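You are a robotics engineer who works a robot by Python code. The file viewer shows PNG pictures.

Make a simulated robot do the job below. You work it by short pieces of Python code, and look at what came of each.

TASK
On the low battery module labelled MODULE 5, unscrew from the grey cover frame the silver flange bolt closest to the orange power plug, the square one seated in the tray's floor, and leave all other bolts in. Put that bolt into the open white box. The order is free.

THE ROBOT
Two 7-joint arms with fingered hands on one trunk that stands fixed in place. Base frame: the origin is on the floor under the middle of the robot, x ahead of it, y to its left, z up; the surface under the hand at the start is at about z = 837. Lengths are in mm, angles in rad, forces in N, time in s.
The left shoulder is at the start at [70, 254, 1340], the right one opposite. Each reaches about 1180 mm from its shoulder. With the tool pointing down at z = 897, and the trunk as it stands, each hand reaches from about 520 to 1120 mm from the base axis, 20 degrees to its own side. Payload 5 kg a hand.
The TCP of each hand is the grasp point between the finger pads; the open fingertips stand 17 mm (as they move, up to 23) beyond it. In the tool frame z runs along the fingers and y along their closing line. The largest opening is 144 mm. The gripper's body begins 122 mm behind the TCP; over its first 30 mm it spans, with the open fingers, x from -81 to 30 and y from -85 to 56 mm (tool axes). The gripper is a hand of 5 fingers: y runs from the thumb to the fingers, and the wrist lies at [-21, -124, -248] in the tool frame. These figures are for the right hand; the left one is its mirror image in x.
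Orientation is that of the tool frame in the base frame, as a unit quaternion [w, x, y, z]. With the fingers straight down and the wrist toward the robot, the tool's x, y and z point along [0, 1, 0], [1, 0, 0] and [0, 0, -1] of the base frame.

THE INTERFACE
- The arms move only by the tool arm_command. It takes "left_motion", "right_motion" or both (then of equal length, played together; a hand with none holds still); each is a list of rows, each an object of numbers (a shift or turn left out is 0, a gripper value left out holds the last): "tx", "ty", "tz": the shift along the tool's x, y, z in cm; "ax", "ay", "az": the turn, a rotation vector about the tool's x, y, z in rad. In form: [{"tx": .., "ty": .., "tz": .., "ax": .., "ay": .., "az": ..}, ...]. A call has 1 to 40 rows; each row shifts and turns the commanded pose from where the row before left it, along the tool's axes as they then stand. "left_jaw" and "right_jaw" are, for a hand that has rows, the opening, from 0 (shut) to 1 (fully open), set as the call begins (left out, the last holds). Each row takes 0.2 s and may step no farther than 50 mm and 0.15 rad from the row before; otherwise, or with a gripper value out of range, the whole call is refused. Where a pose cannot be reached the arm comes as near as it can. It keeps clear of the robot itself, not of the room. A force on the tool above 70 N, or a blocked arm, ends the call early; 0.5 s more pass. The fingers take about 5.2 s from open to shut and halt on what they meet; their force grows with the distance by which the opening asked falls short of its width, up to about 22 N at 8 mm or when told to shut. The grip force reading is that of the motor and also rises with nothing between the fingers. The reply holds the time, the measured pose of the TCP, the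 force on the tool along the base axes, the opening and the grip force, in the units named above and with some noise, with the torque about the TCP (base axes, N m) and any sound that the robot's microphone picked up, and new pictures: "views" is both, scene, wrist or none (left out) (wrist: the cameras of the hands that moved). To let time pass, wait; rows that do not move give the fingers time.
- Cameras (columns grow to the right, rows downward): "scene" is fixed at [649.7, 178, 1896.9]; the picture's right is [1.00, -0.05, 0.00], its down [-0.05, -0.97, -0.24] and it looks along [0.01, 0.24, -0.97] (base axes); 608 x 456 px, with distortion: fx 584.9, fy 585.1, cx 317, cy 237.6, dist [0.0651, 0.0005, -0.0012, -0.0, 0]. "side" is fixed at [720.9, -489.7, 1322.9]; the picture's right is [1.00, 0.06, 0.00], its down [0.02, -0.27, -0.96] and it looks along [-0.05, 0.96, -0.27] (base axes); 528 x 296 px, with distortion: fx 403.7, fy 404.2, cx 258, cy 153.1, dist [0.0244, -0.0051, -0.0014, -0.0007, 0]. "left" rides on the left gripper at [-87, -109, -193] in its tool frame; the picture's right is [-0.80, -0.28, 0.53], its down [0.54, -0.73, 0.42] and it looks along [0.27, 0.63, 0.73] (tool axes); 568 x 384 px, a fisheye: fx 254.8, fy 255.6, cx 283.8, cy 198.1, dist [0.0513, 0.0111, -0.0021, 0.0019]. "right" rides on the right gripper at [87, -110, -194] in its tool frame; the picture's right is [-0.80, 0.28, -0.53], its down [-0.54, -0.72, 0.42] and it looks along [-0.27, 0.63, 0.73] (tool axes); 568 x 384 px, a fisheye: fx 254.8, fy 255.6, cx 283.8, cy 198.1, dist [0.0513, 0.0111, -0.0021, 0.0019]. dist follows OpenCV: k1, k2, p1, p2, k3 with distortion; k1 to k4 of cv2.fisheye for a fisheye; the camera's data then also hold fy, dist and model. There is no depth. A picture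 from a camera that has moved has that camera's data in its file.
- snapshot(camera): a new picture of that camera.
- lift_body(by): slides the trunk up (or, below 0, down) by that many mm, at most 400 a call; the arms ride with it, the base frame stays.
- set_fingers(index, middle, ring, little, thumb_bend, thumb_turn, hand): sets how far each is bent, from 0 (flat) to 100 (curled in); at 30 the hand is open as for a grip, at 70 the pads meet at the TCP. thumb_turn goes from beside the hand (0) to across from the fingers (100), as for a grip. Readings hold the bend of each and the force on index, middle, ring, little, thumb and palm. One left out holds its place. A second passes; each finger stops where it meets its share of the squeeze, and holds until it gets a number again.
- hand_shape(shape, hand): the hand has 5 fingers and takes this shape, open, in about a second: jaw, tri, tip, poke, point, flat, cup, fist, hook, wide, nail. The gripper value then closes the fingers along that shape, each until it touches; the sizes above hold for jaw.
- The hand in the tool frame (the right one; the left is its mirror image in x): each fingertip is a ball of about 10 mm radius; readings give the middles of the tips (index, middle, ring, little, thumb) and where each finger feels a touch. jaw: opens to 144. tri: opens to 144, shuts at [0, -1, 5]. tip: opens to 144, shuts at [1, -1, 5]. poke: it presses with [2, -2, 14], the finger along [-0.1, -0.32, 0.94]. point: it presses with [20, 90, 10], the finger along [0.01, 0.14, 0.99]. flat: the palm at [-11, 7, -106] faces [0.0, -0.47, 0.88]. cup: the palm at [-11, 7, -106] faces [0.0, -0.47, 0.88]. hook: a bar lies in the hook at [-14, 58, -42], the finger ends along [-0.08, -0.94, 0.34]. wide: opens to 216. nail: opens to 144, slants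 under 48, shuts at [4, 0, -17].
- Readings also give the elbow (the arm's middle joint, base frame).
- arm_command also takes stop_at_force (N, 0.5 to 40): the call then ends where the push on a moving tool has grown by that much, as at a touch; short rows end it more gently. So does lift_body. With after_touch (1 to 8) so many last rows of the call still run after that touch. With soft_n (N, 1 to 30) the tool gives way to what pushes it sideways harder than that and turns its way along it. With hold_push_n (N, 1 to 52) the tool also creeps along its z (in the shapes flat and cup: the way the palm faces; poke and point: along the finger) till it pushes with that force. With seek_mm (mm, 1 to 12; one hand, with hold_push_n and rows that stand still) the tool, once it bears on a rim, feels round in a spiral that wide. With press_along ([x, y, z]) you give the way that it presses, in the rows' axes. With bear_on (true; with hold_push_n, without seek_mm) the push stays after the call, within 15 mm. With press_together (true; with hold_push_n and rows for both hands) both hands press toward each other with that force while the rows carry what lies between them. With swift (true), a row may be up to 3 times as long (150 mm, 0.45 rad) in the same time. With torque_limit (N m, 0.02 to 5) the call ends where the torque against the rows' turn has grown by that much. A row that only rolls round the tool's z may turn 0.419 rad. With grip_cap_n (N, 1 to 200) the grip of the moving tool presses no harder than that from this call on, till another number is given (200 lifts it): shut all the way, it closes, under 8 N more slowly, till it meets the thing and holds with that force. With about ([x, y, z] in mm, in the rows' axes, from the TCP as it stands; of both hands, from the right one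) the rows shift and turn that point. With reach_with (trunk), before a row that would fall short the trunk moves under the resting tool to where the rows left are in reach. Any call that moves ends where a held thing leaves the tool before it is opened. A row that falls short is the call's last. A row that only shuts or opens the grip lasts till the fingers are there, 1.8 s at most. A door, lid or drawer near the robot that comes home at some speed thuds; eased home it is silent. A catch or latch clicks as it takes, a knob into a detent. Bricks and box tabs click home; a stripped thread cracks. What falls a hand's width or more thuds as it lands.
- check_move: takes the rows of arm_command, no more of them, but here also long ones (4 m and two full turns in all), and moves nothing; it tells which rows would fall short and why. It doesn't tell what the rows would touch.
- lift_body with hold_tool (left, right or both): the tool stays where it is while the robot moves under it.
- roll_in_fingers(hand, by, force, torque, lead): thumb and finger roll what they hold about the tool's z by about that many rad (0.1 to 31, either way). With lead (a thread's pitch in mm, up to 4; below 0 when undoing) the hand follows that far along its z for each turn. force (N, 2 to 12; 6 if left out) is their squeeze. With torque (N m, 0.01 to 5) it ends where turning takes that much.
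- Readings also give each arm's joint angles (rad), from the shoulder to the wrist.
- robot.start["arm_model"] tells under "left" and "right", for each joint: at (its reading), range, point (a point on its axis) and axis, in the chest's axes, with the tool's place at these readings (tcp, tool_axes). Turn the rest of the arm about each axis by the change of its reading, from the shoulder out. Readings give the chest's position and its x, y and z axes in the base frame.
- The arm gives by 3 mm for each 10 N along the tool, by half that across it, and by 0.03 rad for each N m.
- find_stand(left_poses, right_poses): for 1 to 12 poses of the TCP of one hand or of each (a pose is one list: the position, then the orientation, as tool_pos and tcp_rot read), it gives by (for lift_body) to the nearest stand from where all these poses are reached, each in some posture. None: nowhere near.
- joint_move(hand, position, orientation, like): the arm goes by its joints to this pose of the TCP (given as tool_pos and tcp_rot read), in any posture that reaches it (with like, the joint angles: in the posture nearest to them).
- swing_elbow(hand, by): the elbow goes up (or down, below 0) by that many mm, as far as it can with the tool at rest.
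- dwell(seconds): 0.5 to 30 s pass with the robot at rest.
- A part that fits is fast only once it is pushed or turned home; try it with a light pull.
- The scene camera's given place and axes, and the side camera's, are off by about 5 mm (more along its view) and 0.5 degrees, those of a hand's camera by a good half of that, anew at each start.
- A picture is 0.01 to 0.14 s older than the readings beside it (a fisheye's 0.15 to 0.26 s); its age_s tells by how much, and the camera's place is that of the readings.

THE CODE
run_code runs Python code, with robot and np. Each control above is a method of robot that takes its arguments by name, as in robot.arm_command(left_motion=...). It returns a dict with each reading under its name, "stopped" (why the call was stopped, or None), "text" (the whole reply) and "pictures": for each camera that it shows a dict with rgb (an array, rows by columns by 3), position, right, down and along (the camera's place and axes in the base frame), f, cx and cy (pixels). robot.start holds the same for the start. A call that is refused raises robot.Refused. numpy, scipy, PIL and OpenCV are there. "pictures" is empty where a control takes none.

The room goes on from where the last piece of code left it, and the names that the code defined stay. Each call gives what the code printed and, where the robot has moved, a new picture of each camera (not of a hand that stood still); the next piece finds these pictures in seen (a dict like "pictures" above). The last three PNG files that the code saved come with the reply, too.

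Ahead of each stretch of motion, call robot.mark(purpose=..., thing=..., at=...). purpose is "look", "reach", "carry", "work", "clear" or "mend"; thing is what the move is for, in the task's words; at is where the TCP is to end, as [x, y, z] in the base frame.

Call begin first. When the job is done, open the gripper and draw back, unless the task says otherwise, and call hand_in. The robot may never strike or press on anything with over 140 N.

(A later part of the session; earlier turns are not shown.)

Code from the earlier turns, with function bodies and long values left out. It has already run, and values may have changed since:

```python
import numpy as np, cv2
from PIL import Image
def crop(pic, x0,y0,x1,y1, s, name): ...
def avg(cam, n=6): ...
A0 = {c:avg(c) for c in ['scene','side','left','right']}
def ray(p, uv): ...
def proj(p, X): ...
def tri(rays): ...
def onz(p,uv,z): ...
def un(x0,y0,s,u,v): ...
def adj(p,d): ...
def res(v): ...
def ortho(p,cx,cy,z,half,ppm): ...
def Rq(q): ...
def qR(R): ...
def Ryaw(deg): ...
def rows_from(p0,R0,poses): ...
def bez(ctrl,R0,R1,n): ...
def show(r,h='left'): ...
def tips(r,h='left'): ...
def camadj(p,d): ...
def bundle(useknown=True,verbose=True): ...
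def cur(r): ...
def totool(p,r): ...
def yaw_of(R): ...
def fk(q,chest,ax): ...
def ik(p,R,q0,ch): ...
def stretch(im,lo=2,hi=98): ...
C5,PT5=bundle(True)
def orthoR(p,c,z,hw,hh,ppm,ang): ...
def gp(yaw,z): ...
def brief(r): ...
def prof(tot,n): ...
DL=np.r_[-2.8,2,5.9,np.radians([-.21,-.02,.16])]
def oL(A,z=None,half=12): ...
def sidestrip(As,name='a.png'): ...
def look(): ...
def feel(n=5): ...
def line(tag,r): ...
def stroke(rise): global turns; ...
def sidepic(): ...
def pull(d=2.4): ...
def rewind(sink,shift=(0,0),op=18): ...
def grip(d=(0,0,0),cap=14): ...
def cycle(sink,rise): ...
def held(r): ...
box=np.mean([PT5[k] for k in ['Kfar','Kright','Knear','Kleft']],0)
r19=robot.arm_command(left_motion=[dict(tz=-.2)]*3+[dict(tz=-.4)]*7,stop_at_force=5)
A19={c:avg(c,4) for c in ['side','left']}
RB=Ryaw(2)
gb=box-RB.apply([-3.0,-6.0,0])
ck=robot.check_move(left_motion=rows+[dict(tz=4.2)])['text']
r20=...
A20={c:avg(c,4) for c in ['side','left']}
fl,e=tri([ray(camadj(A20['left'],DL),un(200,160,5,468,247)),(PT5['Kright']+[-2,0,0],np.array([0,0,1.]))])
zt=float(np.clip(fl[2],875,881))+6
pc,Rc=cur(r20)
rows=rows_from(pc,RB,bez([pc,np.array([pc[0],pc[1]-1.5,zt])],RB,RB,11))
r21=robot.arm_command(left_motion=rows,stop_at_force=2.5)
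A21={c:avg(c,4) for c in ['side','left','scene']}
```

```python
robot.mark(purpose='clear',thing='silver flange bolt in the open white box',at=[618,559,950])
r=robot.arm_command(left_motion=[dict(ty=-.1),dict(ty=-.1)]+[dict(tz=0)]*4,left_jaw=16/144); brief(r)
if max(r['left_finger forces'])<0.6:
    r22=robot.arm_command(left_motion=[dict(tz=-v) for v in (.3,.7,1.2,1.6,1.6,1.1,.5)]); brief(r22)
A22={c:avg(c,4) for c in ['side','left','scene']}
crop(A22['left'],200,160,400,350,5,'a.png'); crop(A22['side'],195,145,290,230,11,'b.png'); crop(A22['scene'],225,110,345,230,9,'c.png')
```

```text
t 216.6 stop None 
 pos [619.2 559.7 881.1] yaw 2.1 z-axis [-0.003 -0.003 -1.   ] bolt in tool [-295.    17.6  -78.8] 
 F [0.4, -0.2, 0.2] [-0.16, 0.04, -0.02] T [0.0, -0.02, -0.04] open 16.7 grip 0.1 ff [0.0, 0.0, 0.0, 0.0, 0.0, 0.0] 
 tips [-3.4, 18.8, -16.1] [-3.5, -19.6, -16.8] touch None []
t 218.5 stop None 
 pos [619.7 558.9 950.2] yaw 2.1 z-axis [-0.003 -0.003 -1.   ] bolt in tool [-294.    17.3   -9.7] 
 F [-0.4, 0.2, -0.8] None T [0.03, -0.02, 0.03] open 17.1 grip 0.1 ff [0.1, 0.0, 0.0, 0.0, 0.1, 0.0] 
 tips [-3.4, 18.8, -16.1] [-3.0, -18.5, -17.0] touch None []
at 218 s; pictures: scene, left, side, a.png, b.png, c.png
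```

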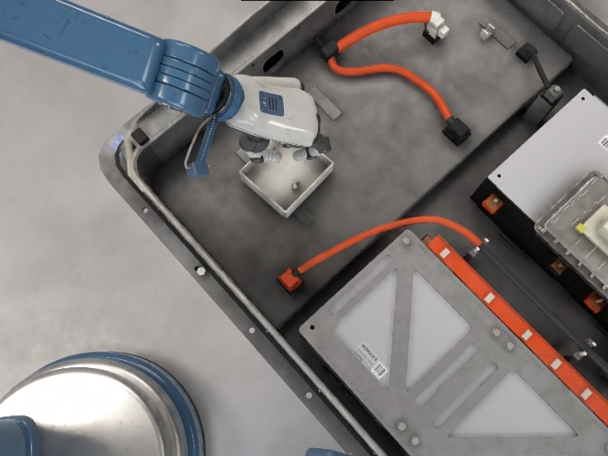

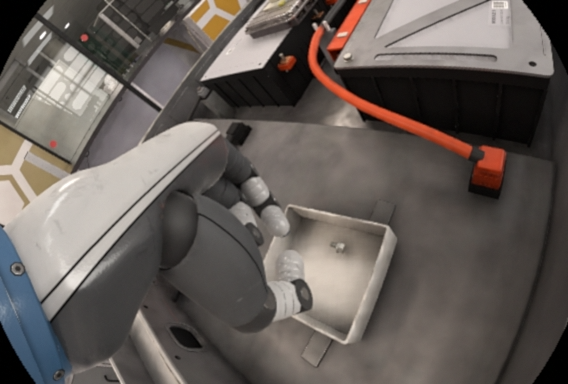

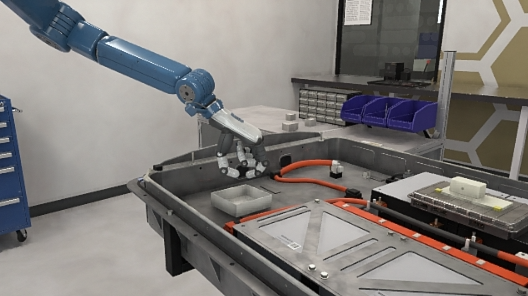

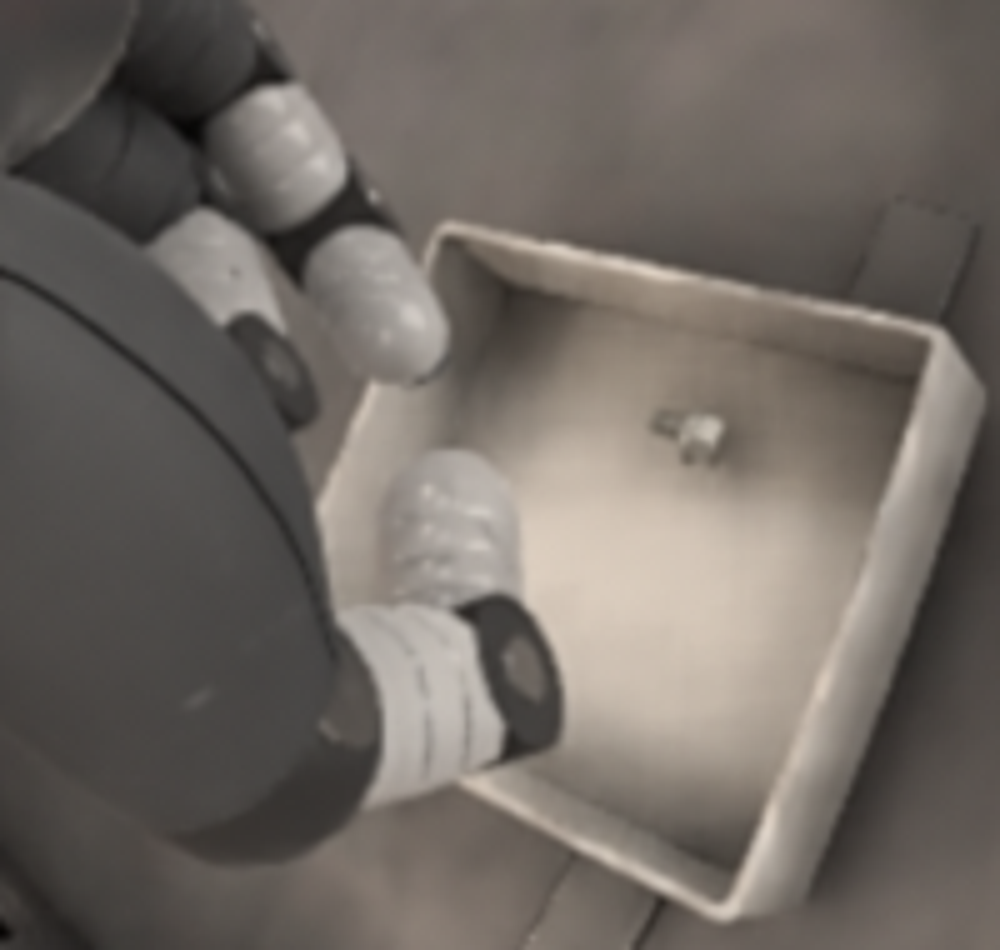

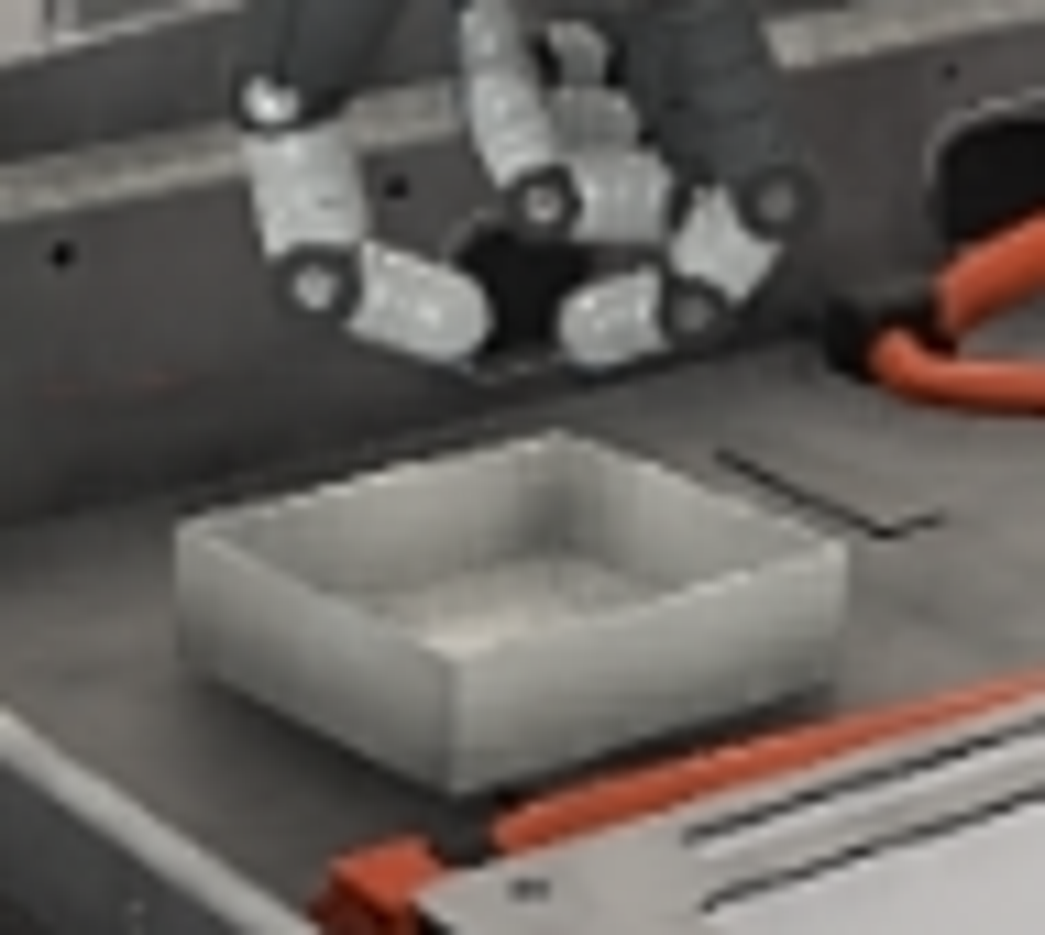

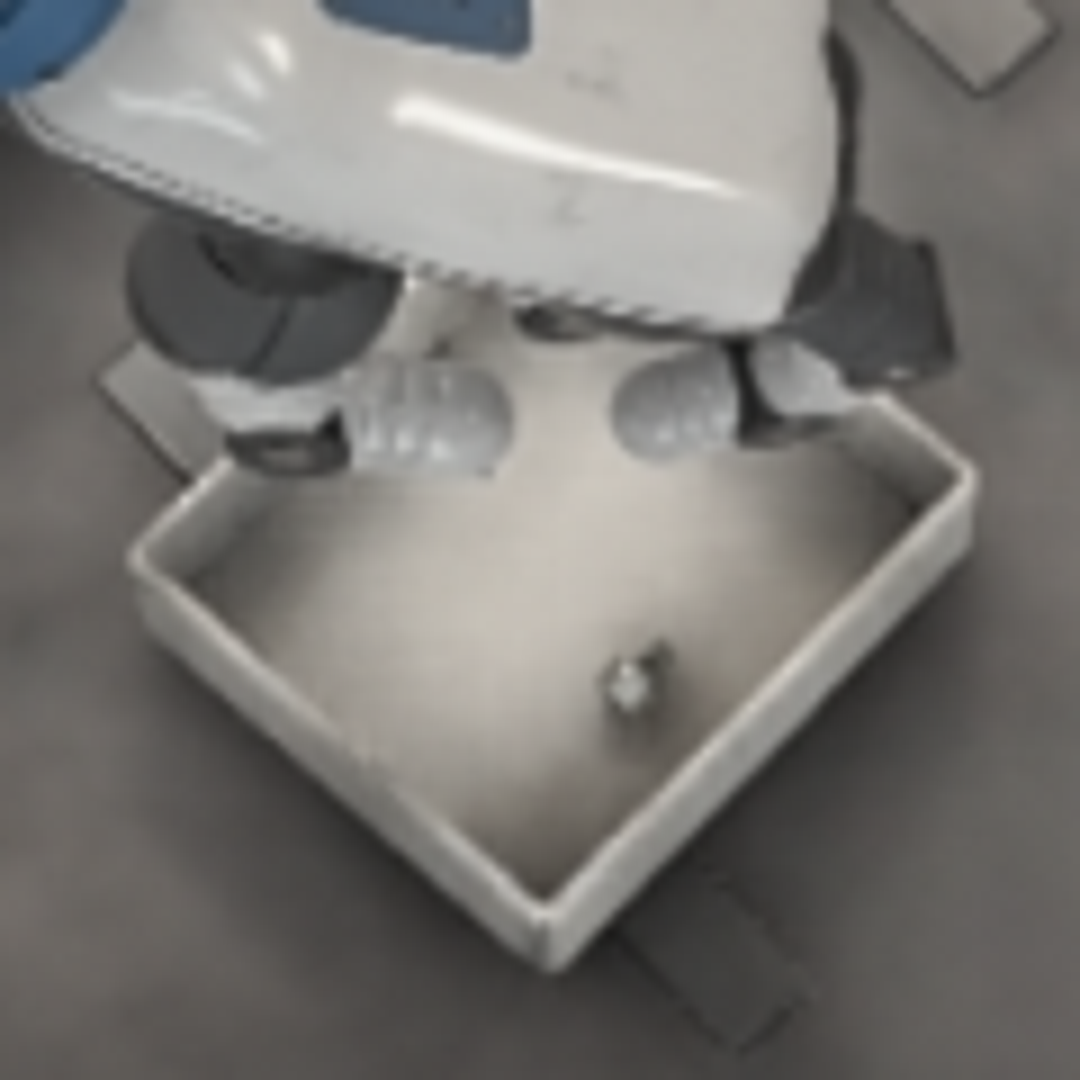

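```python
pc,Rc=cur(r22); end=np.array([560,575,1150.])
robot.mark(purpose='clear',thing='open white box',at=[560,575,1150])
rows=rows_from(pc,Rc,bez([pc,pc+[0,0,130],end],Rc,Rc,18))
ck=robot.check_move(left_motion=rows)['text']; print(ck)
if ck.startswith('every row'):
    r23=robot.arm_command(left_motion=rows,left_jaw=1,grip_cap_n=200); brief(r23)
A23={c:avg(c,4) for c in ['side','left','scene','right']}
Image.fromarray(np.hstack([A0['scene']['rgb'],A23['scene']['rgb']])).save('a.png')
crop(A23['right'],20,160,280,320,5,'b.png'); crop(A23['scene'],225,110,345,230,8,'c.png')
```

```text
every row is in reach
left fingertips at the last pose, as now bent (base frame): [[577.0, 571.0, 1168.0], [551.0, 587.0, 1219.0], [547.0, 609.0, 1230.0], [544.0, 625.0, 1240.0], [539.0, 570.0, 1169.0]]
t 223.1 stop None 
 pos [ 558.1  574.7 1151.9] yaw 2.1 z-axis [-0.003 -0.003 -1.   ] bolt in tool [-311.5   78.9  191.9] 
 F [-0.3, -0.1, 0.2] None T [0.04, -0.01, 0.01] open 134.5 grip 0.0 ff [0.0, 0.0, 0.0, 0.0, 0.0, 0.0] 
 tips [-0.8, 80.2, 3.6] [0.0, -82.9, 2.8] touch None []
at 225 s; pictures: scene, left, side, a.png, b.png, c.png
```

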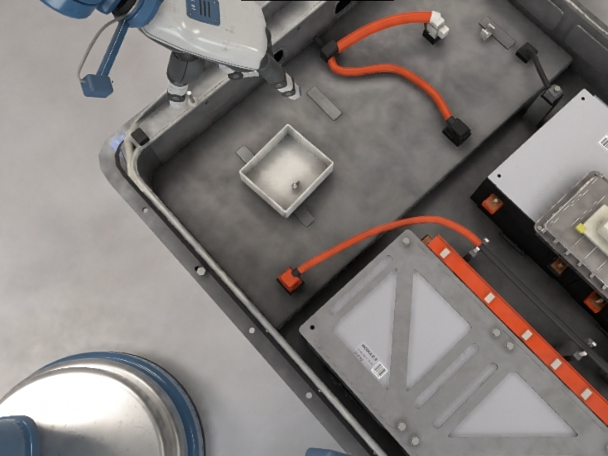

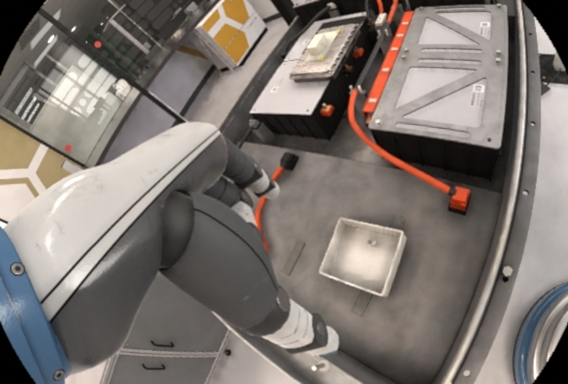

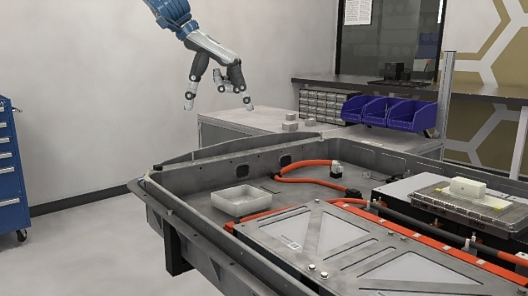

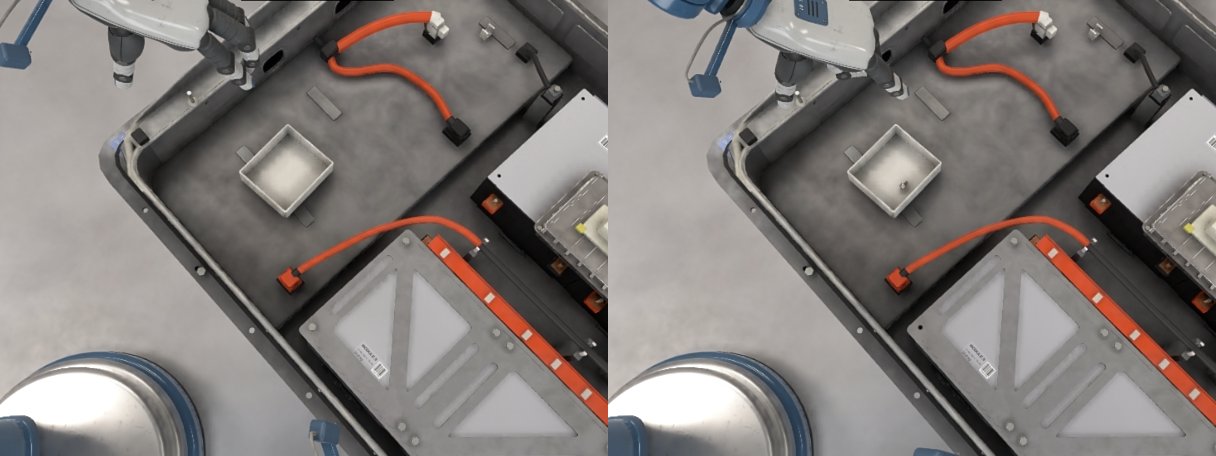

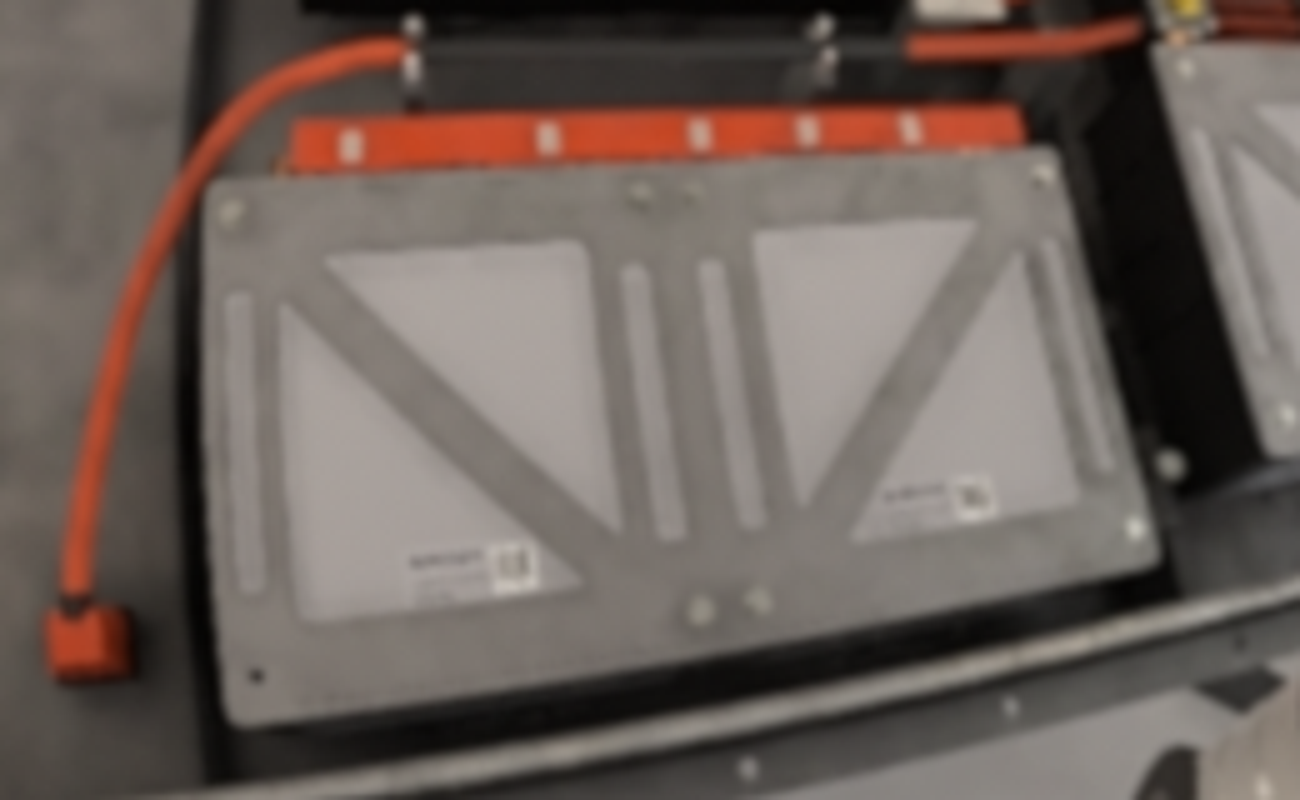

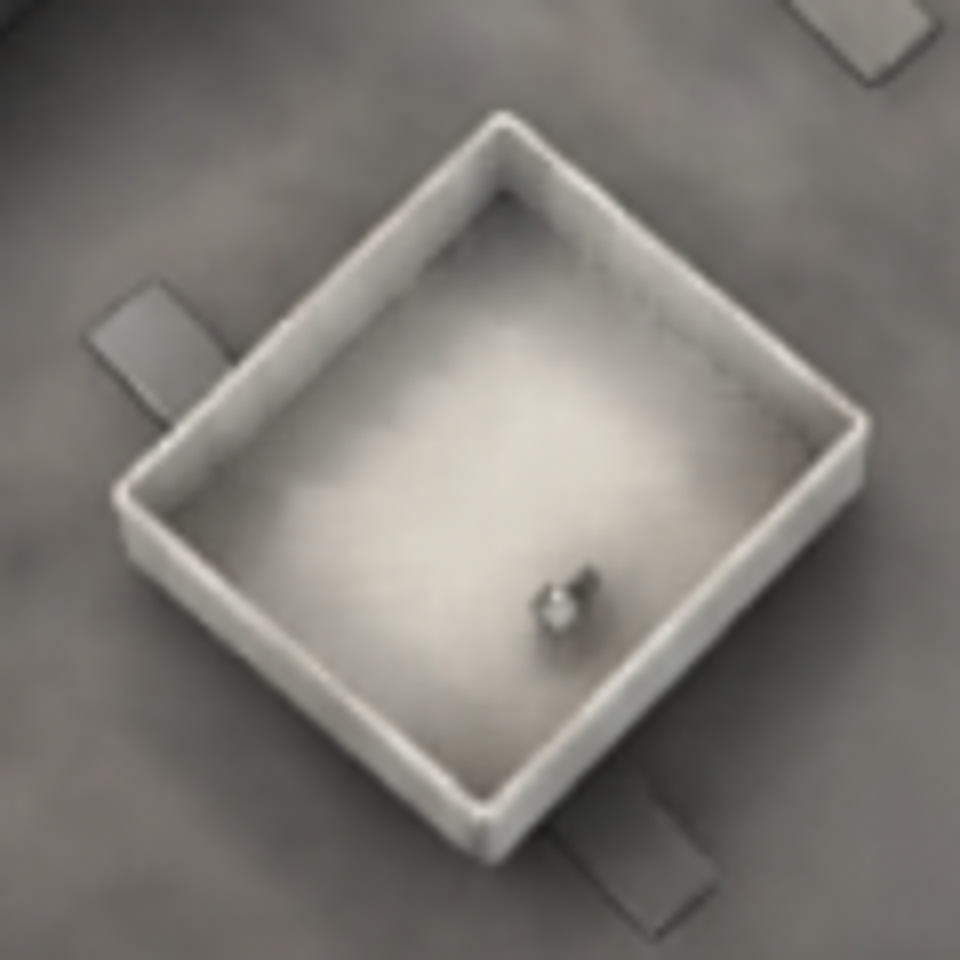

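Request:
hand_in()

```text
Handed in.
```

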